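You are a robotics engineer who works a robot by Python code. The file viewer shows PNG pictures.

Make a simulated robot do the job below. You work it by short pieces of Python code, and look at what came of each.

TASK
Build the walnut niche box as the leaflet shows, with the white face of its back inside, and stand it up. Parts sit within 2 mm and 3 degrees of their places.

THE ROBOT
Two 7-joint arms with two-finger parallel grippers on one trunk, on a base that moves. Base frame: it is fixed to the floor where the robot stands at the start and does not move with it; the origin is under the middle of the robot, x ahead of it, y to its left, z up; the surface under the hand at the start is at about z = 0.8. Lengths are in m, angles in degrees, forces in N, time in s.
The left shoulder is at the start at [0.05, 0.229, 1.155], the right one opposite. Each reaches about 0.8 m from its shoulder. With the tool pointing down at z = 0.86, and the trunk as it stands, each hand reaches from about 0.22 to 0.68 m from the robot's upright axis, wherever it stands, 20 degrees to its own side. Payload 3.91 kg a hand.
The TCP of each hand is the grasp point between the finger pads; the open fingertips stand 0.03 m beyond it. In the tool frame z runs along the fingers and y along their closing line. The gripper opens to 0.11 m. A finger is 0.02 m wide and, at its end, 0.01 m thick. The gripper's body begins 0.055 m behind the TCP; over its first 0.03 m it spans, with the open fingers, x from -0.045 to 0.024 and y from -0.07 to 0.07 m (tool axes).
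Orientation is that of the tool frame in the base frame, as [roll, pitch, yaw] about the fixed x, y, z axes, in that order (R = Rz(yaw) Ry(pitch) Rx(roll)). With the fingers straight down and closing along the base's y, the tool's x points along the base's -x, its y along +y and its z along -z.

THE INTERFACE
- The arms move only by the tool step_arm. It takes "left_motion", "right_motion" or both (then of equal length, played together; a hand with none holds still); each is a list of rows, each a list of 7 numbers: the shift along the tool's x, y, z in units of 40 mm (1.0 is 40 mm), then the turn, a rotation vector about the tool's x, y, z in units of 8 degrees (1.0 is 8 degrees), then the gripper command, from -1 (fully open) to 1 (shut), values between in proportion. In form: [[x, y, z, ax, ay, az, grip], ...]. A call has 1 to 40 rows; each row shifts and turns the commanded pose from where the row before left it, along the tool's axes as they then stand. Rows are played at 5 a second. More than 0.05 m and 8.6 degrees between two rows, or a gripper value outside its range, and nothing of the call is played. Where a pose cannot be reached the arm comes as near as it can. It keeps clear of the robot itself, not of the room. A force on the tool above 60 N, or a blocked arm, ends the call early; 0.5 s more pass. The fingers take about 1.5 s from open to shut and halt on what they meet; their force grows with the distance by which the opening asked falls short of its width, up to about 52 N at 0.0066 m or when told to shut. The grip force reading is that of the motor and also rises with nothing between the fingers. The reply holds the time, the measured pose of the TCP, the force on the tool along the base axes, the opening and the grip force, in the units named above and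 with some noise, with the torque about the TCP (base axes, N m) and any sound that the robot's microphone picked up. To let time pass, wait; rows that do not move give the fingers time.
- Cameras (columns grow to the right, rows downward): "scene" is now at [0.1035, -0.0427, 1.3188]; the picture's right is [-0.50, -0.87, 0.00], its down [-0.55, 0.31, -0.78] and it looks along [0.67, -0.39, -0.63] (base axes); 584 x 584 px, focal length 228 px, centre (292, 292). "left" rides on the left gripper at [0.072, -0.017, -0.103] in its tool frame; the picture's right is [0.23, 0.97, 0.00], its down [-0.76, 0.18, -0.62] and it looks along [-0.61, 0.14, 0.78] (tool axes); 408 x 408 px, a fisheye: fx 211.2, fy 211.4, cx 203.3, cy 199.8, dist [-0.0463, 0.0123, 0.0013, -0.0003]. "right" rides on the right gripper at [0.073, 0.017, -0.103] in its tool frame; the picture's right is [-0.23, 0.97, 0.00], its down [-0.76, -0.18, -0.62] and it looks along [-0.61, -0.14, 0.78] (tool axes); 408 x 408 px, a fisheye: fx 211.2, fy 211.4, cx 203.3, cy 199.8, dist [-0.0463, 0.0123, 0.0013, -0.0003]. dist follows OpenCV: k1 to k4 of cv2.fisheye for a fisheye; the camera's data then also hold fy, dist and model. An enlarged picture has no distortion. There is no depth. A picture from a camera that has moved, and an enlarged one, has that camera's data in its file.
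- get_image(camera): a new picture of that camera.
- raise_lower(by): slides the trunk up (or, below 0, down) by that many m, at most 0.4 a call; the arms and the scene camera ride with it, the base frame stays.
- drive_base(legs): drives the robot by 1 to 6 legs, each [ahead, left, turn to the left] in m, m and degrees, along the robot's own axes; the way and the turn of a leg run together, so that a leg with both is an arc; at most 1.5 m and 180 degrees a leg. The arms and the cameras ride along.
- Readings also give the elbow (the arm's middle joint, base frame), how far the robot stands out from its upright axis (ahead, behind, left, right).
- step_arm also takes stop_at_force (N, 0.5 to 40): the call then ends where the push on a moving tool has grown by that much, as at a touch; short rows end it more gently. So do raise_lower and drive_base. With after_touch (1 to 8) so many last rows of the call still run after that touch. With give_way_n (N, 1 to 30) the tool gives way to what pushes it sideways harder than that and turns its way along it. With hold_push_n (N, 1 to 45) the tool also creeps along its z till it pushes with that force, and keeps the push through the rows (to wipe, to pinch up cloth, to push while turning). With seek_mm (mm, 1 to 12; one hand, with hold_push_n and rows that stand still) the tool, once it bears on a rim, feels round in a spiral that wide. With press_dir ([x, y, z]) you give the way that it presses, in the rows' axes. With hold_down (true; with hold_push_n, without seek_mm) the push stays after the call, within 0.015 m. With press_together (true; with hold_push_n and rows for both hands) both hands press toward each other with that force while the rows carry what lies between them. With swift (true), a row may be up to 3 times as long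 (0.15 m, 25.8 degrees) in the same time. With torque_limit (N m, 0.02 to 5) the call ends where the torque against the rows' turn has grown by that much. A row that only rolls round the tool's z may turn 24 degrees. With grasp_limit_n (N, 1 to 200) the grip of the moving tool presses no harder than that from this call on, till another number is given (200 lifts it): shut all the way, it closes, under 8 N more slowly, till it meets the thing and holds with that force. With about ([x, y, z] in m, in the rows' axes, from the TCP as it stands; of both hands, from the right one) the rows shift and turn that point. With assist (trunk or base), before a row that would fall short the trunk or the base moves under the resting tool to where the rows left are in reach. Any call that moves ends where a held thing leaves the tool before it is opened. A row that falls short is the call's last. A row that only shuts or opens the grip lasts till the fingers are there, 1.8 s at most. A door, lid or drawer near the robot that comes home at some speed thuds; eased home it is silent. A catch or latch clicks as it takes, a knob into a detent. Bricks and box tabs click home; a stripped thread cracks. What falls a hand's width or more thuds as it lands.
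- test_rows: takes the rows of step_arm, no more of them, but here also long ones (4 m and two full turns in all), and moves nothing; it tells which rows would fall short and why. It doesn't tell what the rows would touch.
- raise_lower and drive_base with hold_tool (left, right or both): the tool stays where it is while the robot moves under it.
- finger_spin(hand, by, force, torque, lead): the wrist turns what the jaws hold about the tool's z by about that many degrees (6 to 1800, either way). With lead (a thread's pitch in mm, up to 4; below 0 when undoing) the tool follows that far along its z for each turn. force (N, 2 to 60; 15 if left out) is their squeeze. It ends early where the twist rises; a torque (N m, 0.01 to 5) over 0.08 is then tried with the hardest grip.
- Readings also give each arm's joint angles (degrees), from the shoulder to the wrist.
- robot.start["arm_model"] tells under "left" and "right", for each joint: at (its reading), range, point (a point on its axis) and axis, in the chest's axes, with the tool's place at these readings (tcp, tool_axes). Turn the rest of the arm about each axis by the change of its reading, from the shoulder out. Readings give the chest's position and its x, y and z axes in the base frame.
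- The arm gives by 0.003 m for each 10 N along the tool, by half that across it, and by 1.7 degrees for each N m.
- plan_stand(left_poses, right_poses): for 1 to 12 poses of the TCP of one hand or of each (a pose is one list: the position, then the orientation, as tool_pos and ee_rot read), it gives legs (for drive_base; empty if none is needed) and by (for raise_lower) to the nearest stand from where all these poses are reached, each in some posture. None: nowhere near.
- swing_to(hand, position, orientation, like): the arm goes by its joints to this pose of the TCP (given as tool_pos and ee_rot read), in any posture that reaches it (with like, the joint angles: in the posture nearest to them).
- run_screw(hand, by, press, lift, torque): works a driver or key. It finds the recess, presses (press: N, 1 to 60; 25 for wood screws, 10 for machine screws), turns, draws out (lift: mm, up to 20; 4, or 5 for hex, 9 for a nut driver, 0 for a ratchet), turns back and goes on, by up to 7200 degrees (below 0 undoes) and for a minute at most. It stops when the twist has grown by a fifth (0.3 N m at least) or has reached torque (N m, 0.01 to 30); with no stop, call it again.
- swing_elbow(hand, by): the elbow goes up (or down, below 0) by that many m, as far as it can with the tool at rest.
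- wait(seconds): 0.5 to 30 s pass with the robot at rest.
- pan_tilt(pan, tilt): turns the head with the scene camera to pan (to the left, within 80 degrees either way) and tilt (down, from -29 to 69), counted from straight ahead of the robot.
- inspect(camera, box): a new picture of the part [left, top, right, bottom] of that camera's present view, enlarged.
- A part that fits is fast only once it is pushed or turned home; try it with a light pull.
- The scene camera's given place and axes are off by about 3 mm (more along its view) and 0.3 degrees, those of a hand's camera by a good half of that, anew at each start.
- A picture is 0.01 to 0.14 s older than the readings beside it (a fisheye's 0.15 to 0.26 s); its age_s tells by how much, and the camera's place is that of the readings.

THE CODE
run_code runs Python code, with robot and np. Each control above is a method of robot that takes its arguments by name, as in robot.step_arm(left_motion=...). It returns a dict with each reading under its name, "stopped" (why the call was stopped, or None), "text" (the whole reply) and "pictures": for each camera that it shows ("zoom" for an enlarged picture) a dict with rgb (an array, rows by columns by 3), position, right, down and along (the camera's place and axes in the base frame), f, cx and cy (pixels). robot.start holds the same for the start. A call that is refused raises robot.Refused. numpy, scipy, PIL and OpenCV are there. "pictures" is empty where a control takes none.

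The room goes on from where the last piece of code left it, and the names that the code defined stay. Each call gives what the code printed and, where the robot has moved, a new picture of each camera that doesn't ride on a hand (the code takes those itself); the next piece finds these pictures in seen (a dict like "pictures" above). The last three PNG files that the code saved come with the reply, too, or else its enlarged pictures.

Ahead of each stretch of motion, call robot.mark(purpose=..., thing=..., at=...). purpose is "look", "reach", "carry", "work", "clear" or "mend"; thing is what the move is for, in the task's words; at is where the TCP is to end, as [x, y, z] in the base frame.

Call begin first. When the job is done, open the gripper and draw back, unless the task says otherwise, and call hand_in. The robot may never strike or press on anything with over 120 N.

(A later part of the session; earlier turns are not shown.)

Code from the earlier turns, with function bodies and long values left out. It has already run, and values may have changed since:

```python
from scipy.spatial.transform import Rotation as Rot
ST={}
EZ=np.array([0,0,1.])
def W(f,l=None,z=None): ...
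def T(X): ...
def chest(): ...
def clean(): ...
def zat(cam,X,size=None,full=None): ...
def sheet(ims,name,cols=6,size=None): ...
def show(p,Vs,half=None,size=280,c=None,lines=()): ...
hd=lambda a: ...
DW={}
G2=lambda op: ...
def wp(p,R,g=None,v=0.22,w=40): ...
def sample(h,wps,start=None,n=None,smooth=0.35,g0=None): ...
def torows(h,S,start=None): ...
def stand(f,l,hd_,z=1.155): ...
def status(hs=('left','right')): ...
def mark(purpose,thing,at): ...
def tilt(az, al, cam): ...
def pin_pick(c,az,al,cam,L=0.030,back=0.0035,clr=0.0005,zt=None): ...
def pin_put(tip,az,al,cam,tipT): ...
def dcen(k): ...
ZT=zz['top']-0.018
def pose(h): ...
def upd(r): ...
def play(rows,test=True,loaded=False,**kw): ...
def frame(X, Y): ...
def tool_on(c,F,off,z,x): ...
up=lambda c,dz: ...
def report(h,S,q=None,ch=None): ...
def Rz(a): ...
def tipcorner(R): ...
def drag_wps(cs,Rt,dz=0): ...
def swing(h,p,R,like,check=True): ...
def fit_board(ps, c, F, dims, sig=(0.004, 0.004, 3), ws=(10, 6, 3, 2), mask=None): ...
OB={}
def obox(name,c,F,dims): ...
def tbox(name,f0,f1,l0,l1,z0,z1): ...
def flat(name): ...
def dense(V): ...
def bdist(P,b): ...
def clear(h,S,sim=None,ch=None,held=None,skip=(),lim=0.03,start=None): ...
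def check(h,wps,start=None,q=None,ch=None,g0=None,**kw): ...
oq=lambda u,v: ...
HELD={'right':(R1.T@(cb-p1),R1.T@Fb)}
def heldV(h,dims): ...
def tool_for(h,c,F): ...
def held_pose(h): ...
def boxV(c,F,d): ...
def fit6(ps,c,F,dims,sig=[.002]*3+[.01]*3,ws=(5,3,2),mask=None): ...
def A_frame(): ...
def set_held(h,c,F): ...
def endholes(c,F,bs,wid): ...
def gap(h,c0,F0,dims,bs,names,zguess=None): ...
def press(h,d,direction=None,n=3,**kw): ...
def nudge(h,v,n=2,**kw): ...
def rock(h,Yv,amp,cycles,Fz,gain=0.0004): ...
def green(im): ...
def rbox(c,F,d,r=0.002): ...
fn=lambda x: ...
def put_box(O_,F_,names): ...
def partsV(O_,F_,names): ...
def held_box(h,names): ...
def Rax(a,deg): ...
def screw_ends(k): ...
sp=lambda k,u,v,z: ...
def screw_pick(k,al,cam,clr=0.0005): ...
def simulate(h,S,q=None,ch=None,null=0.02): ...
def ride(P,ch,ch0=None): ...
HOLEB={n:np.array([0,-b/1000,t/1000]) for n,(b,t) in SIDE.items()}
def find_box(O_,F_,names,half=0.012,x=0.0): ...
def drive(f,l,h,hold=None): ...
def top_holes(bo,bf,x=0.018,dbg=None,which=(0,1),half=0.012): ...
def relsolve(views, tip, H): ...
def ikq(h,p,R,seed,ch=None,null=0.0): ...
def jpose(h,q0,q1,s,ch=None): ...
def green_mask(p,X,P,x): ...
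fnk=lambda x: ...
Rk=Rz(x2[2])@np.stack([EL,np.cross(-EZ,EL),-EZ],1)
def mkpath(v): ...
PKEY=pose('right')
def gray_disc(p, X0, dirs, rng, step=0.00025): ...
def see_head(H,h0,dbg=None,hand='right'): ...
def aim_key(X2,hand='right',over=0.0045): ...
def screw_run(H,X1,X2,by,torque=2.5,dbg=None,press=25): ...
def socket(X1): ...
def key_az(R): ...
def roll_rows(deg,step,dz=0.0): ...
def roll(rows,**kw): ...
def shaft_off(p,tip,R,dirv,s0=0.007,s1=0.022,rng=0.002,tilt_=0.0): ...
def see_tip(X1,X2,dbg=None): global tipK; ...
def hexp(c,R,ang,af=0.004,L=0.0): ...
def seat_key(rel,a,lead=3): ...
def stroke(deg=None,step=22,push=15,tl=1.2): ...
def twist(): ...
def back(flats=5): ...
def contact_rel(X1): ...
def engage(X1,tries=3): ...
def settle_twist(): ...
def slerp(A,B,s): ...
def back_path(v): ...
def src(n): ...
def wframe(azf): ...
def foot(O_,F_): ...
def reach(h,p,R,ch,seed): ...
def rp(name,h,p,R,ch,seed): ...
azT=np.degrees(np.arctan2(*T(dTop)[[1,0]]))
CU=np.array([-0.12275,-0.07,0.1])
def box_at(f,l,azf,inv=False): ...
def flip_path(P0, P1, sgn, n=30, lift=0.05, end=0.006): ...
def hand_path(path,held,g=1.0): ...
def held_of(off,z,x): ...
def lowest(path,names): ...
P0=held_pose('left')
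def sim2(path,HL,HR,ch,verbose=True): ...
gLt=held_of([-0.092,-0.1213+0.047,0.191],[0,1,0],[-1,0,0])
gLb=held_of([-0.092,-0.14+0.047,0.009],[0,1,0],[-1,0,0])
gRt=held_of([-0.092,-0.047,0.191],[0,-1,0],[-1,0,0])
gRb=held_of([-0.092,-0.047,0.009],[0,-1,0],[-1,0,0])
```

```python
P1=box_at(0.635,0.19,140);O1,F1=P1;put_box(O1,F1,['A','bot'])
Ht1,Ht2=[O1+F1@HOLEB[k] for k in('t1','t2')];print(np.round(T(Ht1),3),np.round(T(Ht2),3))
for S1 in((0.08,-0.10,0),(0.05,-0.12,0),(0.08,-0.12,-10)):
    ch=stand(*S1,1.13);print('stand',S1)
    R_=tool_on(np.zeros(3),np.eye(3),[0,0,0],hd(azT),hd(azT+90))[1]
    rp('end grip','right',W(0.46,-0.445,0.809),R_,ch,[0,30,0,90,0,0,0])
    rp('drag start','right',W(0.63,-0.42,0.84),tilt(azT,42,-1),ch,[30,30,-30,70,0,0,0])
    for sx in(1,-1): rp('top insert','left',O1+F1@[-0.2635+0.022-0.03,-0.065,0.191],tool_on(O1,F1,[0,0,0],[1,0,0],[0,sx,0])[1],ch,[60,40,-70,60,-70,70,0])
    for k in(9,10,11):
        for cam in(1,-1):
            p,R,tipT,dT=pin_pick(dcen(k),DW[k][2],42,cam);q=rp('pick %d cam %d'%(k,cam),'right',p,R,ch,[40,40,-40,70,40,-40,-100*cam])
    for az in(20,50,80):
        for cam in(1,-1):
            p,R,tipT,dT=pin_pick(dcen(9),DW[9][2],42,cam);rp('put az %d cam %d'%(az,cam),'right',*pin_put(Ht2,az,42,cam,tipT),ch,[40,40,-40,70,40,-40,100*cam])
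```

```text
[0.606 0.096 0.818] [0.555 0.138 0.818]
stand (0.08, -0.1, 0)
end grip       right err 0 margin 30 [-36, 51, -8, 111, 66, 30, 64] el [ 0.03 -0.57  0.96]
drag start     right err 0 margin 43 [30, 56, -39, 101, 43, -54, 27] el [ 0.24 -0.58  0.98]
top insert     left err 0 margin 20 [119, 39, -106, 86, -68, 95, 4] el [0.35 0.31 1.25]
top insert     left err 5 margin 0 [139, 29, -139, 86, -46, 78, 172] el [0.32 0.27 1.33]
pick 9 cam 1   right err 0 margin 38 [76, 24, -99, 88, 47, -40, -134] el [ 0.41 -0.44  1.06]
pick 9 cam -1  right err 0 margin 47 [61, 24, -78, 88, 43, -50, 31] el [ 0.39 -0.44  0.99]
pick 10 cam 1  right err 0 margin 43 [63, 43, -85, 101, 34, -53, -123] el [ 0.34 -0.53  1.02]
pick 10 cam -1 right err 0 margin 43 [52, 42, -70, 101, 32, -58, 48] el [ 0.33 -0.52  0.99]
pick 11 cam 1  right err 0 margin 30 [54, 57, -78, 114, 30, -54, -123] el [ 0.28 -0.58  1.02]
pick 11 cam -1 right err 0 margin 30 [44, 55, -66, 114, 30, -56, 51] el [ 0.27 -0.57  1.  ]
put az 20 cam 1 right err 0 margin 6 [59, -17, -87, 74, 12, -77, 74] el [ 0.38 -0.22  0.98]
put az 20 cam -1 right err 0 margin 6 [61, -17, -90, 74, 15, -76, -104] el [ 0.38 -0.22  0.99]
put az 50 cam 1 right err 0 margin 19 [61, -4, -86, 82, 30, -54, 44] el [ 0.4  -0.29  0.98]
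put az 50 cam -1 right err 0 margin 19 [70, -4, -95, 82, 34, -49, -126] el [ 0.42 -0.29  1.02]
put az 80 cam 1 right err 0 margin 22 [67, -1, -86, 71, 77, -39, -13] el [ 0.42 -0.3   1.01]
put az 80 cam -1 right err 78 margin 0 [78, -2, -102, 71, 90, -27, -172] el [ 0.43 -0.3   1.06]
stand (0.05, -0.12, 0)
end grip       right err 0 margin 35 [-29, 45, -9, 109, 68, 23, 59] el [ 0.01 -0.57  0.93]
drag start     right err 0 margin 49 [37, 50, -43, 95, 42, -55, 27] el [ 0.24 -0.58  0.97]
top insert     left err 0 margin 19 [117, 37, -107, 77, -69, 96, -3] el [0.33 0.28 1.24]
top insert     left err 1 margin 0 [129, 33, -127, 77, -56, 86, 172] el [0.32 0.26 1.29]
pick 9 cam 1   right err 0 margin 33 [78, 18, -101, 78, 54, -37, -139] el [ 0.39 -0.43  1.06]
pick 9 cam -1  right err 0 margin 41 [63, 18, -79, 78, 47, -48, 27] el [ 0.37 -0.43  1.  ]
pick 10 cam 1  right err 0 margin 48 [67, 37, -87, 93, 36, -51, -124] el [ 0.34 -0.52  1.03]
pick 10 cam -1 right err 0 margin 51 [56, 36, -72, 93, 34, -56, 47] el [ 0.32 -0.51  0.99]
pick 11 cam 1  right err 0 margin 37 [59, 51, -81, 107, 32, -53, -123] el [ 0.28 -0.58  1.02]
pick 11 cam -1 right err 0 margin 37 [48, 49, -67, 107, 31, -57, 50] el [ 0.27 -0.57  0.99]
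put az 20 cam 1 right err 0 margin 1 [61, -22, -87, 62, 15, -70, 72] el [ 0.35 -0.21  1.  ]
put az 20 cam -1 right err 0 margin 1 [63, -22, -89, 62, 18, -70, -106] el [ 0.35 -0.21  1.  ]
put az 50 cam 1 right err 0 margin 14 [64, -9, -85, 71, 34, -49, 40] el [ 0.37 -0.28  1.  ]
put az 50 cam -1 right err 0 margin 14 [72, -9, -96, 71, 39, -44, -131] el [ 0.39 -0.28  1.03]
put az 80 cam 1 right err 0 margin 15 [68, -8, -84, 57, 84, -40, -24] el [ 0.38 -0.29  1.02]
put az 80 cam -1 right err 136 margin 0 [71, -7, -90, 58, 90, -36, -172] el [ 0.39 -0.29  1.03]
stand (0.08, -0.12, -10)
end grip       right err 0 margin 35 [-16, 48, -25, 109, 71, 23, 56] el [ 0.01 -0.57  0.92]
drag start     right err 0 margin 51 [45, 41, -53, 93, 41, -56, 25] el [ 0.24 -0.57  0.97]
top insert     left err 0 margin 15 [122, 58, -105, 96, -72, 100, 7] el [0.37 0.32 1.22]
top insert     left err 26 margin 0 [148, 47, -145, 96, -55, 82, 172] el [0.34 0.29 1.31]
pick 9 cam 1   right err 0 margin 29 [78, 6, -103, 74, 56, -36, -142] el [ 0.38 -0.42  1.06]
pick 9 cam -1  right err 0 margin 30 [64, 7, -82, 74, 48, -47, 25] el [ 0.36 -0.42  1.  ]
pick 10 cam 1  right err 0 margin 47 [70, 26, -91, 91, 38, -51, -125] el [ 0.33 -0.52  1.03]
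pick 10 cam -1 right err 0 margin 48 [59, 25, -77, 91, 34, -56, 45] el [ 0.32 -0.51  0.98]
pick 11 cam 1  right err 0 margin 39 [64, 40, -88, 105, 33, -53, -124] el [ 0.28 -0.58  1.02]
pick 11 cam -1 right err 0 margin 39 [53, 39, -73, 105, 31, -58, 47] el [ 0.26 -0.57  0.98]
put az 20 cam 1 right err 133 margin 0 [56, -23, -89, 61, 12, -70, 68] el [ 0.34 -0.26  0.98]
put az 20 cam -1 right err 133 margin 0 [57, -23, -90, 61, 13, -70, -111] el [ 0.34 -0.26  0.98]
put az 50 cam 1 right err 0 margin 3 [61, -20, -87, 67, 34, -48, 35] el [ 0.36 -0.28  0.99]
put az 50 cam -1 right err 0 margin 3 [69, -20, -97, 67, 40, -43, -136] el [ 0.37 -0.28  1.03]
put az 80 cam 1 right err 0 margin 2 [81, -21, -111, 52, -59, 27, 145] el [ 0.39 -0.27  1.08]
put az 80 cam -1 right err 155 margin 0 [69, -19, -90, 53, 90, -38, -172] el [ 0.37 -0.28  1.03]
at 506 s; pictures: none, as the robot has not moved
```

```python
import linecache
CELL={int(k[4:]):''.join(v[2]) for k,v in linecache.cache.items() if k.startswith('code') and k[4:].isdigit()}
print(len(CELL))
for k in sorted(CELL):
    s_=CELL[k];tags=[t for t in('pin_pick','push_dowel','locate_by_dowel','see_dowel','drag_wps','rock(','screw_pick','relsolve','seat_key','stroke(','engage(','drive(','drive_to','grip(') if t in s_]
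    if 'go(' in s_ or 'play(' in s_ or 'grip(' in s_ or 'nudge(' in s_ or 'stroke(' in s_ or 'press(' in s_: print(k,len(s_),tags)
```

```text
131
20 6208 ['pin_pick']
21 753 ['pin_pick', 'drive_to']
24 341 ['pin_pick']
25 557 ['grip(']
26 859 []
31 827 []
33 4823 []
34 1097 []
35 311 []
36 472 ['grip(']
37 1678 ['grip(']
38 488 ['grip(']
39 902 ['pin_pick']
40 1113 ['locate_by_dowel']
41 1676 ['see_dowel', 'grip(']
42 834 ['push_dowel']
43 326 ['grip(']
52 758 ['drag_wps']
53 365 []
55 602 []
56 777 ['drag_wps']
58 687 []
59 936 ['grip(']
60 793 ['grip(']
61 1158 ['grip(']
62 990 []
63 601 []
64 524 []
65 474 []
66 526 ['rock(']
68 615 []
75 441 ['screw_pick']
76 746 []
78 1314 ['grip(']
79 487 ['grip(']
81 619 []
83 1011 []
84 1071 []
85 1034 ['relsolve']
86 503 []
87 608 ['grip(']
89 584 []
92 587 ['grip(']
95 382 []
96 666 ['relsolve']
100 1216 []
105 739 ['seat_key']
108 501 ['stroke(']
109 1341 ['stroke(', 'engage(']
110 405 ['stroke(', 'engage(']
111 137 ['stroke(']
113 373 []
114 539 ['grip(']
130 500 ['pin_pick', 'push_dowel', 'locate_by_dowel', 'see_dowel', 'drag_wps', 'rock(', 'screw_pick', 'relsolve', 'seat_key', 'stroke(', 'engage(', 'drive(', 'drive_to', 'grip(']
at 506 s; pictures: none, as the robot has not moved
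```

```python
def nodef(s):
    out=[];skip=False
    for l in s.split('\n'):
        if l.startswith('def '): skip=True;continue
        if skip and (l.startswith(' ') or not l.strip()): continue
        skip=False;out.append(l)
    return '\n'.join(out)
for k in (24,25,26,36,37,38,39,40,41,42,43,44): print('#',k);print(nodef(CELL[k]))
```

```text
# 24

p,R,tipT,dT=pin_pick(dcen(7),DW[7][2],AL,-1)
mark('reach','dowel',p)
go(left=[wp(p+0.005*EZ,R,v=0.08)]);status(['left']);print('aim',np.round(T(p+0.005*EZ)*1000,1))
go(left=[wp(p-0.003*EZ,R,v=0.006)],smooth=0.0,stop_at_force=2.5);status(['left']);print('aim',np.round(T(p)*1000,1))
p1,R1=pose('left');print('corner',T(p1+R1@[0.01,0,0.03]))

# 25

KNOWN=KNOWN+('left joints allow','right joints allow',' left joints allow',' right joints allow')
mark('reach','dowel',pose('left')[0])
grip('left',None,grasp_limit_n=40);status(['left'])
p1,R1=pose('left');pz=zat('left',dcen(7),size=70)
x,e=fit_shape([pz],dowel_flat,DW[7],[.001,.001,3],ws=(10,6,3));print(x,e)
clean();sheet([show(pz,[dowel_flat(DW[7])],half=204,size=600,c=(204,204)),show(pz,[],half=204,size=600,c=(204,204))],'a.png')

# 26

p1,R1=pose('left')
tipT=R1.T@(dcen(7)+hd(DW[7][2])*0.015-p1);tipT[1]=0;print(tipT,dT)
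p2,R2=pin_put(PT['Ab2']+0.008*EZ,-120,AL,-1,tipT)
mark('carry','dowel',p2-0.018*EZ)
go(left=[wp(p1+0.05*EZ,R1,v=0.15),wp(p2+0.04*EZ,R2),wp(p2,R2,v=0.08)]);status(['left']);print('aim',np.round(T(p2)*1000,1),rang(R2,pose('left')[1]))
CMD={'left':(p2,R2),'right':pose('right')}
p1,R1=pose('left');tip=p1+R1@tipT;x0=list(T(tip))+[0,0];fn=dowel_hand('left')
ps=zat('scene',tip+0.01*EZ,size=48);pz=zat('left',tip+0.01*EZ,size=80)
clean();sheet([show(q,[fn(x0),lathe(PT['Ab2'],EZ,[(0,.004)])],half=q['rgb'].shape[0]/2,size=600,c=[q['rgb'].shape[0]/2]*2) for q in(ps,pz)],'a.png')

# 36

upd(robot.wait(seconds=0.5));print(np.round(T(ST['left_force']),1),ST['left_wrist_torque'],np.round(T(measured('left')[0]-p0)*1000,1))
H=PT['Ab2']
mark('work','dowel',p0-0.013*EZ)
go(left=[wp(p0-0.0135*EZ,R0,v=0.04)],smooth=0.1,loaded=True);print(np.round(T(ST['left_force']),1))
grip('left',0.018)
dbg=[];print('height',dowel_top(H,0.019,dbg=dbg))
status(['left']);ps=zat('scene',H+0.01*EZ,size=24);dbg.append(cv2.resize(ps['rgb'],(400,400)))
clean();sheet(dbg,'a.png')

# 37

# side A model: b from the back edge, t from the bottom edge
SIDE=dict(b1=(32,9),bs=(76,9),b2=(120,9),t1=(32,191),ts=(65,191),t2=(98,191),r1=(131,182.3),r2=(131,150.3))
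PA={n:PT[n].copy() for n in PT if n[0]=='A'}
track_A([n for n in PA if n!='Ab2']);H=PA['Ab2']
print('height',dowel_top(H,0.019))
p1,R1=pose('left');p3=H+0.009*EZ-R1@np.array([-0.01,0,0.03])-0.001*hd(-120)
mark('work','dowel',p3)
go(left=[wp(p1+0.004*EZ,R1,v=0.03),wp(p3,R1,v=0.03)]);grip('left',None)
dbg=[];print('height',dowel_top(H,0.019,dbg=dbg));status(['left'])
go(left=[wp(p3-0.019*EZ,R1,v=0.015)],smooth=0,stop_at_force=36,loaded=True)
print(np.round(T(measured('left')[0]-p3)*1000,1),np.round(T(ST['left_force']),1),ST['left_wrist_torque'],dowel_top(H,0.017,dbg=dbg))
clean();sheet(dbg,'a.png')

# 38

mark('work','dowel',p3+0.012*EZ)
go(left=[wp(p3-0.007*EZ,R1,v=0.05)],smooth=0.1,loaded=True);print(np.round(T(ST['left_force']),1))
grip('left',0.018)
track_A([n for n in PA if n!='Ab2']);H=PA['Ab2'];dbg=[]
h=dowel_top(H,0.018,dbg=dbg);print('height',h)
p4=H+(h+0.004)*EZ-R1@np.array([-0.01,0,0.03])
go(left=[wp(p4,R1,v=0.05)]);grip('left',None,grasp_limit_n=200);status(['left'])
ps=zat('scene',H+0.015*EZ,size=24);dbg.append(cv2.resize(ps['rgb'],(400,400)))
clean();sheet(dbg,'a.png')

# 39

mark('work','dowel',p4-0.004*EZ)
go(left=[wp(p4-0.020*EZ,R1,v=0.02)],smooth=0,stop_at_force=35,loaded=True)
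print(np.round(T(measured('left')[0]-p4)*1000,1),np.round(T(ST['left_force']),1),ST['left_wrist_torque'])
ps=zat('scene',H+0.015*EZ,size=24);dbg=[cv2.resize(ps['rgb'],(400,400))]
# straight on to the next dowel
k=6;pz=zat('scene',dcen(k));DW[k],e=fit_dowel([pz],DW[k]);print(DW[k])
p,R,tipT,dT=pin_pick(dcen(k),DW[k][2],45,-1,back=0.002,clr=0.0003)
mark('reach','dowel',p)
pc,Rc=pose('left')
go(left=[wp(p4+0.03*EZ,R1,v=0.12),wp(p+0.07*EZ,R,G2(0.03)),wp(p+0.012*EZ,R,v=0.12)]);upd(robot.wait(seconds=0.5));status(['left']);print('aim',np.round(T(p+0.012*EZ)*1000,1),LAST)
track_A([n for n in PA if n!='Ab2']);H=PA['Ab2'];print('height',dowel_top(H,0.018,dbg=dbg))
pz=zat('left',dcen(k),size=80);dbg.append(show(pz,[dowel_flat(DW[k])],half=204,size=400,c=(204,204)))
clean();sheet(dbg,'a.png')

# 40

dbg=[];off,d=locate_by_dowel('left',k,dbg);print('hand offset',np.round(T(off)*1000,2));shift_est('left',off,0.0005**2)
go(left=[wp(p,R,v=0.03)],smooth=0.2);upd(robot.wait(seconds=0.5));status(['left']);print('aim',np.round(T(p)*1000,1),LAST)
off,d=locate_by_dowel('left',k,dbg);print('hand offset',np.round(T(off)*1000,2))
G=gworld('left');ps=zat('scene',dcen(k),size=32);dbg.append(show(ps,G[:2]+[dowel_flat(DW[k])],half=292,size=400,c=(292,292)))
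clean();sheet(dbg,'a.png')

# 41

grip('left',None);p1,R1=pose('left');print(ST['left_grip_width'],ST['left_grip_force'])
tipT=R1.T@(dcen(k)+hd(DW[k][2])*0.015-p1);tipT[1]=0
H=PA['Ab1'];p2,R2=pin_put(H+0.007*EZ,-100,45,-1,tipT)
mark('carry','dowel',p2-0.019*EZ)
go(left=[wp(p1+0.05*EZ,R1,v=0.15),wp(p2+0.04*EZ,R2),wp(p2,R2,v=0.08)]);upd(robot.wait(seconds=0.5));status(['left']);print('aim',np.round(T(p2)*1000,1),LAST)
dbg=[];tipT,dT=see_dowel('left',tipT,dT,H,dbg);print(tipT,dT,'protrusion',(tipT-[-0.01,0,0.03])@dT)
n0=len(OBS);observe('left',[n for n in PT if n[0]=='B']);clean();sheet(dbg,'a.png')

# 42

res=push_dowel('left',tipT,dT,H)
dbg=[];print(dowel_top(H,0.018,dbg=dbg));clean();sheet(dbg,'a.png')

# 43

pe,Re=res
go(left=[wp(pe+0.0015*EZ,Re,v=0.05)],smooth=0.1,loaded=True);print(np.round(T(ST['left_force']),1),ST['left_grip_width'])
grip('left',0.018)
track_A([n for n in PA if n not in('Ab2','Ab1')]);H=PA['Ab1'];dbg=[]
print('height',dowel_top(H,0.018,dbg=dbg),dowel_top(PA['Ab2'],0.018,dbg=dbg));clean();sheet(dbg,'a.png')

# 44

clean()
ps=[zat('scene',W(f,l,0.818),size=96) for f,l in((0.63,0.08),(0.57,0.25),(0.68,0.22))]
img=ortho(ps,0.52,0.73,0.04,0.30,0.818,0.00025);Image.fromarray(grid(img,0.73,0.30,0.00025,0.02)).save('a.png')
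print({n:np.round(T(PA[n])*1000,1).tolist() for n in PA});status(['left'])
at 506 s; pictures: none, as the robot has not moved
```

```python
for k in (56,57,58,59,60,61,62,63,64,65,66,67,68): print('#',k);print(nodef(CELL[k]))
```

```text
# 56

oq=lambda u,v:W(0.75-v*0.0005,-0.52-u*0.0005,0.818)
fl,fr,nl=oq(128,79),oq(400,13),oq(253,590)
Fb=frame(nl-fl,fr-fl);cb=fl+Fb[:,0]*LB/2+Fb[:,1]*0.07-0.009*EZ;print(T(cb),T(Fb.T))
azb=np.degrees(np.arctan2(*T(-Fb[:,0])[[1,0]]));Rt=tilt(azb,42,-1)
c2=cb-0.052*EF;d=drag_wps([cb,c2],Rt);p0,R0=pose('right')
mark('mend','bottom board',d[1]['p'])
go(right=[wp(p0+0.016*EZ,R0,v=0.08),wp(d[0]['p']+0.011*EZ,Rt,v=0.12),wp(d[0]['p']+0.002*EZ,Rt,v=0.05)],smooth=0.2)
go(right=[wp(d[0]['p']-0.009*EZ,Rt,v=0.025),wp(d[1]['p']-0.009*EZ-0.003*EF,Rt,v=0.05)],smooth=0.1,loaded=True);status(['right'])
ps=[zat('scene',W(f,-0.68,0.818),size=110) for f in(0.45,0.55,0.66)]
img=ortho(ps,0.36,0.75,-0.82,-0.52,0.818,0.0005);clean();Image.fromarray(grid(img,0.75,-0.52,0.0005,0.04)).save('a.png')

# 57

OB={}
tbox('table',0.499,1.155,-1.05,0.34,0.775,0.800);tbox('apron',0.53,1.12,-1.0,0.325,0.68,0.775)
tbox('rack',1.04,1.11,-0.107,0.17,0.8,0.87);tbox('drivers',1.057,1.093,-0.024,0.15,0.87,0.995);tbox('key',1.035,1.115,-0.083,-0.06,0.87,0.936)
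tbox('leaflet',0.94,1.10,-0.59,-0.16,0.8,1.10);tbox('wall',1.20,1.4,-2,2,0,2.2);tbox('sill',1.16,1.25,-1.5,0.40,0.89,0.935)
for n in('B','rail','top','back'): flat(n)
PN=['finger','finger','finger','finger','body','body','camera','ring','wrist']
oq=lambda u,v:W(0.75-v*0.0005,-0.52-u*0.0005,0.818)
fl,fr,nl=oq(127,177),oq(398,107),oq(253,673)
Fb=frame(nl-fl,fr-fl);cb=fl+Fb[:,0]*LB/2+Fb[:,1]*0.07-0.009*EZ;print(T(cb),T(Fb.T));obox('bot',cb,Fb,[LB,.14,.018])
pg,Rg=tool_on(cb,Fb,[LB/2-0.04,0,0],[-1,0,0],[0,-1,0]);Rm=Slerp([0,1],Rot.from_matrix([Rt,Rg]))(0.55).as_matrix()
p0,R0=pose('right')
wr=[wp(p0+0.04*EZ,R0,v=0.1),wp(pg-0.09*Rg[:,2]+0.06*EZ,Rm,G2(0.05)),wp(pg-0.09*Rg[:,2],Rg)]
check('right',wr+[wp(pg,Rg)]);testwp('right',wr+[wp(pg,Rg)])

# 58

wr=[wp(p0+0.06*EZ,R0,v=0.12),wp(pg-0.09*Rg[:,2]+0.07*EZ,Rm,G2(0.05)),wp(pg-0.09*Rg[:,2],Rg)]
S=sample('right',wr);clear('right',S[2:])
cH=W(0.62,-0.10,1.08);FH=frame(-EL,EZ)
pL,RL=tool_on(cH,FH,[-LB/2+0.052,0,0],[1,0,0],[0,1,0]);pl0,Rl0=pose('left')
wl=[wp(pl0+0.05*EZ,Rl0,v=0.12),wp(pL+0.12*EL,RL,G2(0.045))]
mark('reach','bottom board',pg)
go(left=wl,right=wr);upd(robot.wait(seconds=0.5));status()
pr=snap('right');V=cb+box(-LB/2,LB/2,-.07,.07,-.009,.009)@Fb.T
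pz=zat('right',cb+Fb[:,0]*LB/2,size=200)
HB=[lathe(cb+Fb[:,0]*LB/2+Fb[:,1]*(0.07-b),Fb[:,0],[(0,r)]) for b,r in((.032,.004),(.076,.0025),(.120,.004))]
clean();sheet([show(pz,[V]+HB,half=204,size=700,c=(204,204))],'a.png')

# 59

mark('reach','bottom board',pg)
go(right=[wp(pg,Rg,v=0.1)]);grip('right',None,grasp_limit_n=200);status(['right'])
p1,R1=pose('right');HELD={'right':(R1.T@(cb-p1),R1.T@Fb)};del OB['bot']
DB=[LB,.14,.018]
pR,RR=tool_for('right',cH,FH)
wr=[wp(p1+0.12*EZ,R1,v=0.15),wp(pR-0.10*EL,RR),wp(pR-0.012*EL,RR,v=0.12)]
check('right',wr,held=[heldV('right',DB)],lim=0.02)
mark('carry','bottom board',pR)
go(right=wr);upd(robot.wait(seconds=0.5));status()
c,F=held_pose('right');V=c+box(-LB/2,LB/2,-.07,.07,-.009,.009)@F.T
ps=zat('scene',c,size=260);pz=zat('left',c-F[:,0]*LB/2,size=200)
clean();sheet([show(ps,[V],half=292,size=600,c=(292,292)),show(pz,[V],half=204,size=600,c=(204,204))],'a.png')

# 60

c,F=fit6([ps,pz],c,F,DB);p1,R1=pose('right');HELD['right']=(R1.T@(c-p1),R1.T@F)
pL,RL=tool_on(c,F,[-LB/2+0.052,-0.005,0],[1,0,0],[0,1,0])
mark('reach','bottom board',pL)
go(left=[wp(pL-0.09*RL[:,2],RL,v=0.1),wp(pL,RL,v=0.1)]);print(np.round(T(ST['left_force']),1))
grip('left',None,grasp_limit_n=200);status()
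p2,R2=pose('left');HELD['left']=(R2.T@(c-p2),R2.T@F)

# 61

track_A([n for n in PA if n not in('Ab2','Ab1')])
O,Y,Z=A_frame();print(T(Y),T(Z),T(O-0.12*Y+0.009*Z-PA['Ab2']))
obox('A',O-0.07*Y+0.1*Z-0.009*EZ,frame(Z,Y),[.2,.14,.018])
FI=frame(-EZ,Y);cI=O-0.07*Y+0.009*Z+LB/2*EZ
pI,RI=tool_for('left',cI+0.026*EZ,FI);p1,R1=pose('right');pl0,Rl0=pose('left')
mark('clear','bottom board',p1-0.11*R1[:,2])
grip('right',0.04);go(right=[wp(p1-0.11*R1[:,2],R1,v=0.15)])
wl=[wp(pI+0.04*EZ,RI),wp(pI,RI,v=0.08)];check('left',wl,held=[heldV('left',DB)],lim=0.02)
mark('carry','bottom board',pI-0.026*EZ)
go(left=wl);upd(robot.wait(seconds=0.5));status(['left']);print(T(pI))
c,F=held_pose('left');ps=zat('scene',c,size=200);pl_=zat('scene',c+F[:,0]*LB/2,size=96);pz=zat('left',c+F[:,0]*LB/2,size=140)
c,F=fit6([ps,pl_],c,F,DB)
DV=[lathe(PA[n],EZ,[(0,.004),(.0165,.004),(.018,.0028)]) for n in('Ab1','Ab2')]
clean();sheet([show(q,[boxV(c,F,DB)]+DV,half=q['rgb'].shape[0]/2,size=500,c=[q['rgb'].shape[0]/2]*2) for q in(ps,pl_,pz)],'a.png')

# 62

set_held('left',c,F)
print([np.round(T(e-PA[n])*1000,1) for e,n in zip(endholes(c,F,(.032,.120),.14),('Ab1','Ab2'))])
pI,RI=tool_for('left',cI,FI)
mark('work','bottom board',pI)
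go(left=[wp(pI+0.022*EZ,RI,v=0.02),wp(pI+0.020*EZ,RI,v=0.02)],smooth=0.2,loaded=True);F0=T(ST['left_force'])
go(left=[wp(pI+0.011*EZ,RI,v=0.012)],smooth=0,stop_at_force=12,loaded=True);print(np.round(T(ST['left_force'])-F0,1),ST['left_wrist_torque'],np.round(T(measured('left')[0]-pI)*1000,1))
c,F=held_pose('left');ps=zat('scene',c,size=200);pl_=zat('scene',c+F[:,0]*LB/2,size=96)
c,F=fit6([ps,pl_],c,F,DB,sig=[.001,.001,.003]+[.01]*3,ws=(8,5,3,2));print([np.round(T(e-PA[n])*1000,1) for e,n in zip(endholes(c,F,(.032,.120),.14),('Ab1','Ab2'))])
clean();sheet([show(q,[boxV(c,F,DB)],half=q['rgb'].shape[0]/2,size=500,c=[q['rgb'].shape[0]/2]*2) for q in(pl_,)],'a.png')

# 63

r=play({'left':[[0,0,0,0,0,0,1]]*8},test=False,hold_push_n=40);status(['left'])
dz=T(measured('left')[0]-pI);print(np.round(dz*1000,1))
c,F,pl_=gap('left',cI+max(dz[2],0)*EZ,FI,DB,(.032,.12),('Ab1','Ab2'))
clean();sheet([show(pl_,[boxV(c,F,DB)],half=292,size=584,c=(292,292)),pl_['rgb']],'a.png')

# 64

for i in range(4):
    press('left',0.004);F_=T(ST['left_force']);dz=T(measured('left')[0]-pI);print(np.round(F_,1),ST['left_wrist_torque'],np.round(dz*1000,1))
    if ST['stopped'] or F_[2]>51: break
c,F,pl_=gap('left',cI+max(dz[2],0)*EZ,FI,DB,(.032,.12),('Ab1','Ab2'))
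clean();sheet([pl_['rgb']],'a.png')

# 65

for v in(0.003*Y+0.0012*Z,-0.006*Y,0.003*Y):
    nudge('left',v);F_=T(ST['left_force']);dz=T(measured('left')[0]-pI);print(np.round(F_,1),ST['left_wrist_torque'],np.round(dz*1000,1))
    c,F,pl_=gap('left',cI+0.003*EZ,FI,DB,(.032,.12),('Ab1','Ab2'))
    if ST['stopped']: break
clean();sheet([pl_['rgb']],'a.png')

# 66

rock('left',Y,0.006,2,53)
c,F,pl_=gap('left',cI+0.002*EZ,FI,DB,(.032,.12),('Ab1','Ab2'));print(np.round(T(measured('left')[0]-pI)*1000,1))
clean();sheet([pl_['rgb']],'a.png')

# 67

rock('left',Y,0.007,2,53)
c,F,pl_=gap('left',cI+0.001*EZ,FI,DB,(.032,.12),('Ab1','Ab2'));print(np.round(T(measured('left')[0]-pI)*1000,1))
pz=zat('scene',O+0.009*Z,size=40)
clean();sheet([pl_['rgb'],pz['rgb']],'a.png')

# 68

nudge('left',0.0235*EZ-0.0012*Z,n=3);fuse('left');status(['left'])
set_held('left',cI,FI)
pk=zat('scene',W(1.075,-0.072,0.91),size=36);pl2=zoom([265,175,405,315])
S2=snap('scene');S0t=tag(S0,'scene');cal(S1)
pl1=[p for p in Z1]
print('leaflet TL',T(tri([(S0t,311.3,187.5),(S1,259.5,184.5),(S2,273.8,191.7)])[0]),'TR',T(tri([(S0t,409.2,185.5),(S1,374.7,179.2),(S2,395.8,186.3)])[0]),'BL',T(onz(S2,281.5,284,0.8)))
clean();sheet([pk['rgb'],pl2['rgb']],'a.png')
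ims=[]
for k in SC:
    X=W(SC[k][0],SC[k][1],0.804);p=zat('scene',X,size=64);im,P=patch(p,X,0.04,0.0002);ims.append(im)
clean();sheet(ims,'b.png',cols=4)
at 506 s; pictures: none, as the robot has not moved
```

```python
for k in (76,78,79,80,81,82,83,84,85,86,87,89): print('#',k);print(nodef(CELL[k]))
```

```text
# 76

pw,Rw=tool_for('left',WO,WF)
mark('carry','side and bottom',pw)
go(left=[wp(pw+0.022*EZ,Rw),wp(pw+0.008*EZ,Rw,v=0.06)],right=wr)
go(left=[wp(pw-0.008*EZ,Rw,v=0.02)],smooth=0,stop_at_force=8);status()
for n in PA: pass
HOLEB={n:np.array([0,-b/1000,t/1000]) for n,(b,t) in SIDE.items()}
BO,BF=find_box(WO,WF,['t1','ts','t2','r1','r2'])
pr=snap('right');clean();big(pr,'a.png')

# 78

CPRI[13]=(0.0,0.0002)
PT,zz=bundle();print(T(PT['Bb1']))
shift_est('right',0.0012*EF-0.0002*EL,0.0005**2)
p,R=pose('left');mark('clear','side and bottom',p)
nudge('left',-0.0012*EZ);grip('left',0.045);fuse('left')
BO,BF=find_box(BO,BF,['t1','ts','t2','r1','r2'],half=0.008);put_box(BO,BF,['A','bot'])
p,R=pose('left')
pf,Rf_=tool_on(BO,BF,[-0.078,-0.094,0.009],[0,1,0],[-1,0,0]);Rm=Slerp([0,1],Rot.from_matrix([R,Rf_]))(0.5).as_matrix()
w2=[wp(p+0.02*EZ+0.02*EL,R),wp(BO+BF@[-0.237,-0.135,0.009],Rm),wp(pf+0.03*EL+0.04*EZ,Rf_),wp(pf,Rf_,v=0.1)];check('left',w2)
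mark('reach','screw',ps_)
go(right=[wp(ps_,Rs_,v=0.04)]);print(np.round(T(ST['right_force']),1));grip('right',None,grasp_limit_n=200);status(['right'])
p1,R1=pose('right');a,b=SCE[2];d=(b-a)/np.linalg.norm(b-a);tipS=R1.T@(a+0.05*d-p1);tipS[1]=0;dS=R1.T@d
pzs=zat('right',(a+b)/2,size=100);im1=show(pzs,[lathe(a,d,SPROF)],half=204,size=500,c=(204,204))
mark('reach','bottom board',pf)
wr=[wp(p1+0.06*EZ,R1,v=0.1),wp(W(0.60,-0.45,1.10),tilt(60,45,1))];check('right',wr)
go(left=w2,right=wr);grip('left',None);status()
p1,R1=pose('right');pzs=zat('right',p1+R1@(tipS-0.025*dS),size=100);im2=show(pzs,[lathe(p1+R1@(tipS-0.05*dS),R1@dS,SPROF)],half=204,size=500,c=(204,204))
pl=snap('left');clean();sheet([im1,im2,cv2.resize(pl['rgb'],(500,500))],'a.png')

# 79

p1,R1=pose('right')
wr=[wp(p1+0.06*EZ,R1,v=0.1),wp(W(0.60,-0.46,1.13),tilt(80,70,-1))];s=check('right',wr);testwp('right',wr)
mark('reach','bottom board',pf)
go(left=w2,right=wr);grip('left',None);status()
p1,R1=pose('right');pzs=zat('right',p1+R1@(tipS-0.025*dS),size=100);im2=show(pzs,[lathe(p1+R1@(tipS-0.05*dS),R1@dS,SPROF)],half=204,size=500,c=(204,204))
pl=snap('left');pr=snap('right');clean();sheet([im2,cv2.resize(pl['rgb'],(500,500)),cv2.resize(pr['rgb'],(500,500))],'a.png')

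# 80

ph=zoom([280,90,408,300],'left');c,C=chest();rb=np.array([c[0],c[1],0])
L_=[]
for z in(0.68,0.78,0.80):
    for x0,y0 in((0.10,0.15),(0.15,0.20)):
        L_.append(rb+np.array([[-.1,y0,z],[x0,y0,z],[x0,-y0,z],[-.1,-y0,z]])@C.T)
im=show(ph,[],half=204,size=900,c=(204,204),lines=[L_[2],L_[3]]);im2=show(ph,[],half=204,size=900,c=(204,204),lines=[L_[0],L_[1]])
clean();sheet([im,im2],'a.png',size=750)

# 81

put_box(BO,BF,[]);set_held('left',BO,BF);HV=held_box('left',['A','bot'])
p,R=pose('left')
fF=Rz(30)@frame(EZ,-EL);fO=W(0.62,0.205,0.8+LB)-fF@[0,-0.076,0.009]
pF,RFt=tool_for('left',fO,fF);print(T(pF),T(RFt.T))
w3=[wp(p+0.04*EZ,R,v=0.1),wp(W(0.69,0.21,0.985),Rax(EL,60)@R),wp(W(0.66,0.22,1.03),Rz(12)@Rax(EL,120)@R),wp(pF+0.025*EZ,RFt)]
check('left',w3,held=HV)
mark('carry','side and bottom',pF)
go(left=w3);upd(robot.wait(seconds=0.5));status(['left'])
bo,bf=held_pose('left');pq=zat('scene',bo+bf@[-0.08,-0.07,0.07],size=220)
clean();sheet([show(pq,partsV(bo,bf,['A','bot']),half=292,size=584,c=(292,292))],'a.png')

# 82

p4=zat('scene',W(0.746,0.128,0.804),size=48);save(p4,'s4.png');os.rename('s4.png','s4.keep')
mark('carry','side and bottom',pF)
drive(*M2,hold='left');status()
upd(robot.pan_tilt(pan=-20,tilt=40))
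bo,bf=held_pose('left');print(T(bo),T(bf.T))

# 83

observe('scene',[n for n in PT if n[0]=='B']);PT,zz=bundle()
p,R=pose('left');bo,bf=held_pose('left');low=min(v[:,2].min() for v in partsV(bo,bf,['bot']))-0.8;print(low)
go(left=[wp(p-(low-0.004)*EZ,R,v=0.06)],smooth=0.2)
go(left=[wp(p-(low+0.008)*EZ,R,v=0.015)],smooth=0,stop_at_force=9);print(np.round(T(ST['left_force']),1))
f=T(ST['left_force'])[2];nudge('left',-EZ*(3-f)*0.0003);upd(robot.wait(seconds=0.5));status(['left'])
bo,bf=held_pose('left');bo[2]=0.8+LB
ZA=0.8+LB+0.018
dbg=[];TH=top_holes(bo,bf,dbg=dbg);dbg.append(zat('scene',TH[0],size=20)['rgb'])
clean();sheet(dbg,'a.png',size=400)

# 84

TH=top_holes(bo,bf);H=TH[0];put_box(bo,bf,['A','bot'])
p1,R1=pose('right');R2=rot_between(R1@dS,-EZ)@R1;p2=H+0.008*EZ-R2@tipS
wr=[wp(p2+0.015*EZ,R2),wp(p2,R2,v=0.06)];check('right',wr,held=[box(-.004,.004,-.004,.004,-.004,.004)+tipS-0.004*dS])
mark('carry','screw',p2-0.026*EZ)
go(right=wr);upd(robot.wait(seconds=0.5));status(['right'])
p1,R1=pose('right');tip=p1+R1@tipS;d=R1@dS
ps=zat('scene',tip+0.015*EZ,size=64);pz=zat('right',tip+0.01*EZ,size=110)
clean();sheet([show(q,[lathe(tip-0.05*d,d,SPROF),lathe(H,EZ,[(0,.0055)])],half=q['rgb'].shape[0]/2,size=600,c=[q['rgb'].shape[0]/2]*2) for q in(ps,pz)],'a.png')

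# 85

k1=584/600;k2=408/600
rel=relsolve([(ps,np.array([305,363])*k1,np.array([306,414.5])*k1),(pz,np.array([294,271])*k2,np.array([294.5,186.5])*k2)],tip,H);print(np.round(T(rel)*1000,1),np.round(T(tip-H)*1000,1))
p2=p1-rel
mark('work','screw',p2-0.018*EZ)
go(right=[wp(p2+0.004*EZ,R1,v=0.03),wp(p2-0.010*EZ,R1,v=0.025)],smooth=0.1,stop_at_force=5);print(np.round(T(ST['right_force']),1))
if not ST['stopped']: go(right=[wp(p2-0.026*EZ,R1,v=0.012)],smooth=0,stop_at_force=5)
status(['right']);print(np.round(T(pose('right')[0]-p2)*1000,1))
ps=zat('scene',H+0.015*EZ,size=64);clean();save(ps,'a.png')

# 86

p3,R3=pose('right');rt=ps['right']*0.0006
go(right=[wp(p3+rt,R3,v=0.005),wp(p3+rt-0.008*EZ,R3,v=0.012)],smooth=0,stop_at_force=12,loaded=True);print(np.round(T(ST['right_force']),1),ST['right_wrist_torque'],np.round(T(measured('right')[0]-p2)*1000,1))
if not ST['stopped']:
    go(right=[wp(p3+rt-0.019*EZ,R3,v=0.012)],smooth=0,stop_at_force=10,loaded=True);print(np.round(T(ST['right_force']),1),np.round(T(measured('right')[0]-p2)*1000,1))
ps=zat('scene',H+0.015*EZ,size=64);clean();save(ps,'a.png')

# 87

p3,R3=pose('right');mark('clear','screw',p3-0.06*R3[:,2])
grip('right',0.025)
KC=W(*KEY[:3]);Rk=Rz(KEY[3])@np.stack([EL,np.cross(-EZ,EL),-EZ],1)
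OB.pop('key',None);obox('key',KC,Rz(KEY[3])@RT,KEY[4:7]);obox('screw',H+0.015*EZ,RT,[.01,.01,.03])
wr=[wp(p3-0.07*R3[:,2]+0.01*EZ,R3,v=0.12),wp(W(0.85,-0.02,1.08),Slerp([0,1],Rot.from_matrix([R3,Rk]))(0.6).as_matrix()),wp(KC+W(-0.04,0,0.11),Rk,G2(0.10)),wp(KC+0.065*EZ,Rk,v=0.1)]
s=check('right',wr+[wp(KC+0.008*EZ,Rk)]);print(np.round(s['q'][::4]).astype(int));testwp('right',wr+[wp(KC+0.008*EZ,Rk)])
ps=zat('scene',H+0.015*EZ,size=48);clean();save(ps,'a.png')

# 89

pts=[W(0.77,0.09,1.10),W(0.85,0.01,1.06),W(0.93,-0.06,1.035)];pb=KC+W(-0.04,-0.005,0.10)
wr=[wp(pa,R3,v=0.12)]+[wp(X,jpose('right',qa,qb,s)[1],G2(0.025+0.075*s)) for X,s in zip(pts,(0.25,0.5,0.75))]+[wp(pb,Rk,G2(0.10)),wp(KC+0.06*EZ,Rk,v=0.1)]
s=check('right',wr)
mark('reach','hex key',KC+0.008*EZ)
go(right=wr);upd(robot.wait(seconds=0.5));status(['right'])
pz=zat('right',KC,size=150);ps=zat('scene',KC,size=48)
fnk=lambda x:rbox(W(*x[:3]),Rz(x[3])@RT,x[4:7])
clean();sheet([show(q,[fnk(KEY)],half=q['rgb'].shape[0]/2,size=600,c=[q['rgb'].shape[0]/2]*2) for q in(ps,pz)],'a.png')
at 506 s; pictures: none, as the robot has not moved
```

```python
for k in (91,92,93,94,95,96,105,108,109,110,111,112,113,114): print('#',k);print(nodef(CELL[k]))
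```

```text
# 91

KEYV=[box(-.0105,.0105,-.0375,.0375,-.008,.017),box(-.003,.003,-.003,.003,.017,.125)]
q_g=ikq('right',pg,Rk,ST['right_joint angles']);rs=np.random.RandomState(1);cands=[];Ry=Rz(130)@Rk
t0=time.time()
for i in range(70):
    v=np.r_[rs.uniform([0.84,-0.12,1.0],[0.95,-0.02,1.06]),rs.uniform(60,150),rs.uniform(0,45),rs.uniform([0.72,0.0,1.1],[0.82,0.08,1.22]),rs.uniform(10,55)]
    s=simulate('right',sample('right',mkpath(v),start=(pg,Rk)),q_g)
    if s['err']<0.002 and s['q'][-1][1]<90: cands.append((v[4]+v[8]+s['travel']/10-s['margin'],v,s))
    if time.time()-t0>40: break
cands.sort(key=lambda c:c[0]);print(i,len(cands))
for c_,v,s in cands[:6]:
    print(np.round(v,2),round(s['travel']),round(s['margin']),np.round(s['q'][-1]))
    S=[(pg,Rk,0.)]+sample('right',mkpath(v),start=(pg,Rk));rows=torows('right',S);print(len(rows),robot.test_rows(right_motion=rows[:40])['text'][:200])

# 92

vK=cands[5][1]
mark('reach','hex key',pg)
go(right=[wp(pg,Rk,v=0.08)]);print(np.round(T(ST['right_force']),1));grip('right',None,grasp_limit_n=200);status(['right'])
PKEY=pose('right');OB.pop('key',None)
mark('carry','hex key',top+0.13*EZ)
go(right=[wp(pg+0.085*EZ,Rk,v=0.08)]);upd(robot.wait(seconds=0.5));status(['right'])
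p1,R1=pose('right');ps=zat('scene',p1-0.06*EZ,size=64);pz=zat('right',p1-0.07*EZ,size=110)
L_=[np.array([p1+R1[:,2]*0.02,p1+R1[:,2]*0.12])]
clean();sheet([show(q,[],half=q['rgb'].shape[0]/2,size=600,c=[q['rgb'].shape[0]/2]*2,lines=L_) for q in(ps,pz)],'a.png')

# 93

X,e=tri([(ps,206*k1,455*k1),(pz,309*k2,229*k2)]);tipK=R1.T@(X-p1);print(tipK,e)
wk=mkpath(vK)[1:];wk[-1]=wp(top+(tipK[2]+0.018)*EZ,Ry)
KEYV=[box(-.0105,.0105,-.0375,.0375,-.008,.017),box(-.003,.003,-.003,.003,.017,tipK[2])]
s=check('right',wk,held=KEYV)
print(robot.test_rows(right_motion=torows('right',sample('right',wk)))['text'])

# 94

Rc=Slerp([0,1],Rot.from_matrix([wk[1]['R'],Ry]))(0.45).as_matrix()
wk2=[wk[0],wk[1],wp(W(0.74,0.10,1.235),Rc),wp(top+(tipK[2]+0.025)*EZ,Ry),wp(top+(tipK[2]+0.014)*EZ,Ry,v=0.05)]
s=check('right',wk2,held=KEYV)
t=robot.test_rows(right_motion=torows('right',sample('right',wk2)))['text'];print(t)

# 95

mark('carry','hex key',wk2[-1]['p'])
go(right=wk2);upd(robot.wait(seconds=0.5));status()
p1,R1=pose('right');tip=p1+R1@tipK
ps=zat('scene',top+0.005*EZ,size=48);pz=zat('right',top+0.005*EZ,size=56)
L_=[np.array([tip-R1[:,2]*0.03,tip])]
clean();sheet([show(q,[lathe(top,EZ,[(0,.005)])],half=q['rgb'].shape[0]/2,size=600,c=[q['rgb'].shape[0]/2]*2,lines=L_) for q in(ps,pz)],'a.png')

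# 96

rel=relsolve([(ps,np.array([284.5,252.5])*k1,np.array([295,343])*k1),(pz,np.array([309,323])*k2,np.array([297,277])*k2)],tip,top);print(np.round(T(rel)*1000,1))
Xt,e1=tri([(ps,284.5*k1,252.5*k1),(pz,309*k2,323*k2)]);Xs,e2=tri([(ps,295*k1,343*k1),(pz,297*k2,277*k2)]);print(T(Xt-Xs)*1000,R1.T@(Xt-p1),T(Xs-H),e1,e2)
mark('work','screw',p1-rel+0.005*EZ)
r=upd(robot.swing_elbow(hand='right',by=0.04));extra(r)
Rv=rot_between(R1[:,2],-EZ)@R1
go(right=[wp(tip-rel+0.005*EZ-Rv@tipK,Rv,v=0.02)]);upd(robot.wait(seconds=0.5));status(['right'])
ps=zat('scene',top+0.005*EZ,size=32);pz=zat('right',top+0.005*EZ,size=40)
clean();sheet([ps['rgb'],pz['rgb']],'a.png',size=600)

# 105

_hexp=hexp
rel=see_tip(X1,X2)
z0=seat_key(rel,a)
r=roll([[0,0,0,0,0,0,1]]*2+roll_rows(12,3),hold_push_n=12,torque_limit=1.5)
print('sunk',np.round((z0-measured('right')[0][2])*1000,1),np.round(T(ST['right_force']),1),np.round(T(ST['right_wrist_torque']),2))
ps=zat('scene',X1,size=64);clean();sheet([show(ps,[],half=110,size=400,c=proj(ps,X1)[0])],'a.png')

# 108

r=stroke()
dbg=[];X1,X2=see_head(H,0.0095,dbg);clean();sheet(dbg,'a.png')

# 109

for i in range(2):
    back()
    if not engage(X1): print('failed');break
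    r=stroke();X1,X2=see_head(H,(X1-H)[2]-0.0025)
    if r['stopped']: break
dbg=[];X1,X2=see_head(H,(X1-H)[2],dbg);clean();sheet(dbg,'a.png')

# 110

for i in range(2):
    back()
    if not engage(X1): print('failed');break
    if twist()<0.7: settle_twist()
    print('twist before',twist());r=stroke(step=14 if i==0 else 7,tl=0.45);X1,X2=see_head(H,max(0,(X1-H)[2]-0.0025))
    if r['stopped']: break
dbg=[];X1,X2=see_head(H,(X1-H)[2],dbg);clean();sheet(dbg,'a.png')

# 111

r=stroke(step=8,tl=0.45)
dbg=[];X1,X2=see_head(H,0.0,dbg);dbg.append(zat('scene',H,size=40)['rgb']);clean();sheet(dbg,'a.png',size=450)

# 112

OB.pop('screw',None);bo,bf=held_pose('left');put_box(bo,bf,['A','bot'])
p1,R1=pose('right');pk0,Rk0=PKEY;print(key_az(R1),key_az(Rk0))
RH=W(1.0778,-0.0702,0.87)
pb=RH+0.010*EZ-Rk0@tipK
for v in([0.74,0.06,1.24,0.92,-0.03,1.07,90,0,0],[0.76,0.06,1.23,0.93,-0.02,1.07,60,20,15],[0.78,0.08,1.23,0.94,-0.02,1.08,20,25,20]):
    s=check('right',back_path(v),held=KEYV,lim=0.025);print(s['q'][:,1].max());print(robot.test_rows(right_motion=torows('right',sample('right',back_path(v))))['text'][:200])

# 113

mark('carry','hex key',pk0)
go(right=back_path([0.74,0.06,1.24,0.92,-0.03,1.07,90,0,0]));upd(robot.wait(seconds=0.5));status(['right'])
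p1,R1=pose('right');tip=p1+R1@tipK;ps=zat('scene',RH,size=64);pz=zat('right',RH,size=60)
clean();sheet([show(q,[hexp(tip,R1,0,L=0.02),lathe(RH,EZ,[(0,.005)])],half=q['rgb'].shape[0]/4,size=500,c=proj(q,RH)[0]) for q in(ps,pz)],'a.png')

# 114

RH=RH+W(0.0006,-0.0006,0);pd=RH-Rk0@tipK
go(right=[wp(pd+0.003*EZ,Rk0,v=0.03),wp(pd-0.012*EZ,Rk0,v=0.025)],smooth=0.1,stop_at_force=5)
if not ST['stopped']:
    go(right=[wp(pd-0.056*EZ,Rk0,v=0.08)],smooth=0.2);print(np.round(T(ST['right_force']),1))
    go(right=[wp(pd-0.068*EZ,Rk0,v=0.02)],smooth=0,stop_at_force=4)
status(['right'])
if pose('right')[0][2]<0.932:
    p1,R1=pose('right');mark('clear','hex key',p1+0.06*EZ);grip('right',0.10)
    go(right=[wp(p1+0.065*EZ,R1,v=0.1)])
ps=zat('scene',KC,size=64);clean();save(ps,'a.png')
at 506 s; pictures: none, as the robot has not moved
```

```python
S1=(0.08,-0.10,0);chS=stand(*S1,1.15)
put_box(O1,F1,[]);P0=held_pose('left')
path=flip_path(P0,P1,1,n=34,lift=0.072,end=0.009);SL=hand_path(path,HELD['left'])
s=report('left',SL);clear('left',SL,s,held=held_box('left',['A','bot']));print(np.round(lowest(path,['A','bot'])*1000))
rowsL=torows('left',SL);print(np.abs(np.linalg.norm(np.array(rowsL)[:,3:6],axis=1)).max()*8,np.linalg.norm(np.array(rowsL)[:,:3],axis=1).max()*40)
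# right hand: toward the pose it will need for the first dowel after the drive
Rr=tilt(10,45,-1);pr_,Rr_=ride((W(0.46,-0.47,1.0),Rr),chest(),chS);print(np.round(T(pr_),3))
qa=np.array(ST['right_joint angles']);qb=ikq('right',pr_,Rr_,[52,52,-70,101,32,-58,48],null=0.1);print(np.round(qb))
p1,R1=pose('right')
wr=[wp(p1+W(-0.05,0,0.025),R1,v=0.1),wp(W(0.92,-0.05,1.03),slerp(R1,Rr_,0.55),G2(0.06)),wp(pr_,Rr_,G2(0.03))]
SR=sample('right',wr,n=34);s=report('right',SR);clear('right',SR,s);print(s['q'][:,1].max())
rowsR=torows('right',SR);print(robot.test_rows(left_motion=rowsL,right_motion=rowsR)['text'])
```

```text
left n 34 err 0.0 margin 22 elbow z min 0.96 q end [50, -1, -56, 45, -45, 61, -100]
left clear: held-table 9@33
[ 15.  29.  39.  44.  46.  47.  46.  43.  42.  43.  46.  52.  60.  71.  84.  99. 117. 100.  85.  72.  62.  55.  50.  47.  47.  48.  52.  53.  53.  51.  47.
  38.  24.   9.]
7.426294624189865 15.273784090978017
[0.796 0.044 1.005]
[ 51. 109. -62. 138.  65. -35.  38.]
right n 34 err 0.0 margin 6 elbow z min 1.14 q end [93, 107, -96, 138, 66, -47, 30]
right clear: finger-drivers 15@8, finger-key 29@0
109.01708335100923
every row is in reach
at 506 s; pictures: scene
```

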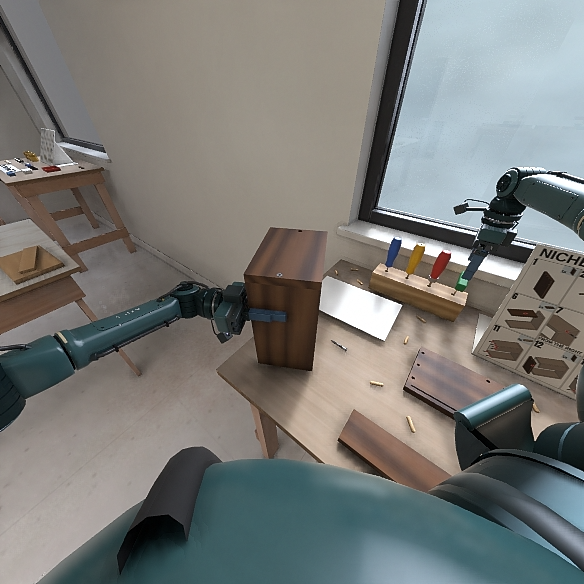

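```python
Rr=tilt(-5,38,-1);pr_,Rr_=ride((W(0.53,-0.52,0.96),Rr),chest(),chS);print(np.round(T(pr_),3))
wr=[wp(p1+W(-0.07,0,0.01),R1,v=0.1),wp(W(0.95,-0.02,0.99),slerp(R1,Rr_,0.5),G2(0.06)),wp(pr_,Rr_,G2(0.03))]
SR=sample('right',wr,n=34);s=report('right',SR);clear('right',SR,s);print(s['q'][:,1].max())
rowsR=torows('right',SR);print(robot.test_rows(left_motion=rowsL,right_motion=rowsR)['text'])
```

```text
[0.875 0.077 0.965]
right n 34 err 0.0 margin 21 elbow z min 1.15 q end [90, 91, -98, 120, 60, -53, 45]
right clear: finger-drivers 16@9, finger-key 27@1
93.11368930890364
every row is in reach
at 506 s; pictures: scene
```

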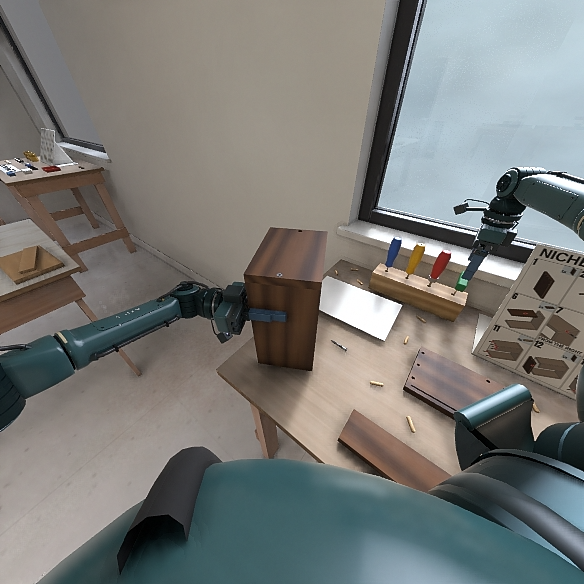

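```python
Rr=tilt(-3,40,-1);pr_,Rr_=ride((W(0.56,-0.50,0.925),Rr),chest(),chS);print(np.round(T(pr_),3))
wr=[wp(p1+W(-0.095,0,0.005),R1,v=0.1),wp(W(0.92,0.0,0.965),slerp(R1,Rr_,0.5),G2(0.06)),wp(pr_,Rr_,G2(0.03))]
SR=sample('right',wr,n=34);s=report('right',SR);o=clear('right',SR,s);print(s['q'][:,1].max())
rowsR=torows('right',SR)
assert all(v[0]>0.02 for v in o.values())
mark('carry','side and bottom',SL[-1][0])
play({'left':rowsL,'right':rowsR});upd(robot.wait(seconds=0.5));status()
bo,bf=held_pose('left');ps=zat('scene',bo+bf@[-0.1,-0.07,0.07],size=200)
clean();sheet([show(ps,partsV(bo,bf,['A','bot']),size=700,half=292,c=[292,292])],'a.png')
```

```text
[0.874 0.113 0.93 ]
right n 34 err 0.0 margin 21 elbow z min 1.15 q end [86, 84, -101, 116, 52, -47, 51]
right clear: finger-key 26@1, finger-drivers 29@8
91.18879512713353
left T [676.7 271.2 902.9] z [ 0.746 -0.666  0.007] x [-0.008  0.002  1.   ] F [-0.3 -0.3 -6.8] M [ 0.36 -0.07  0.01] w 0.0177 gf 51.8 q [50, -2, -55, 42, -47, 64, -101] el [0.27 0.27 0.97]
right T [873.7 113.5 928.9] z [ 0.37   0.526 -0.766] x [-0.434 -0.63  -0.643] F [-0.1 -0.3  0. ] M [0.01 0.   0.  ] w 0.0298 gf 0.0 q [106, 83, -123, 116, 51, -45, 54] el [ 0.79 -0.27  1.16]
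at 514 s; pictures: scene, a.png
```

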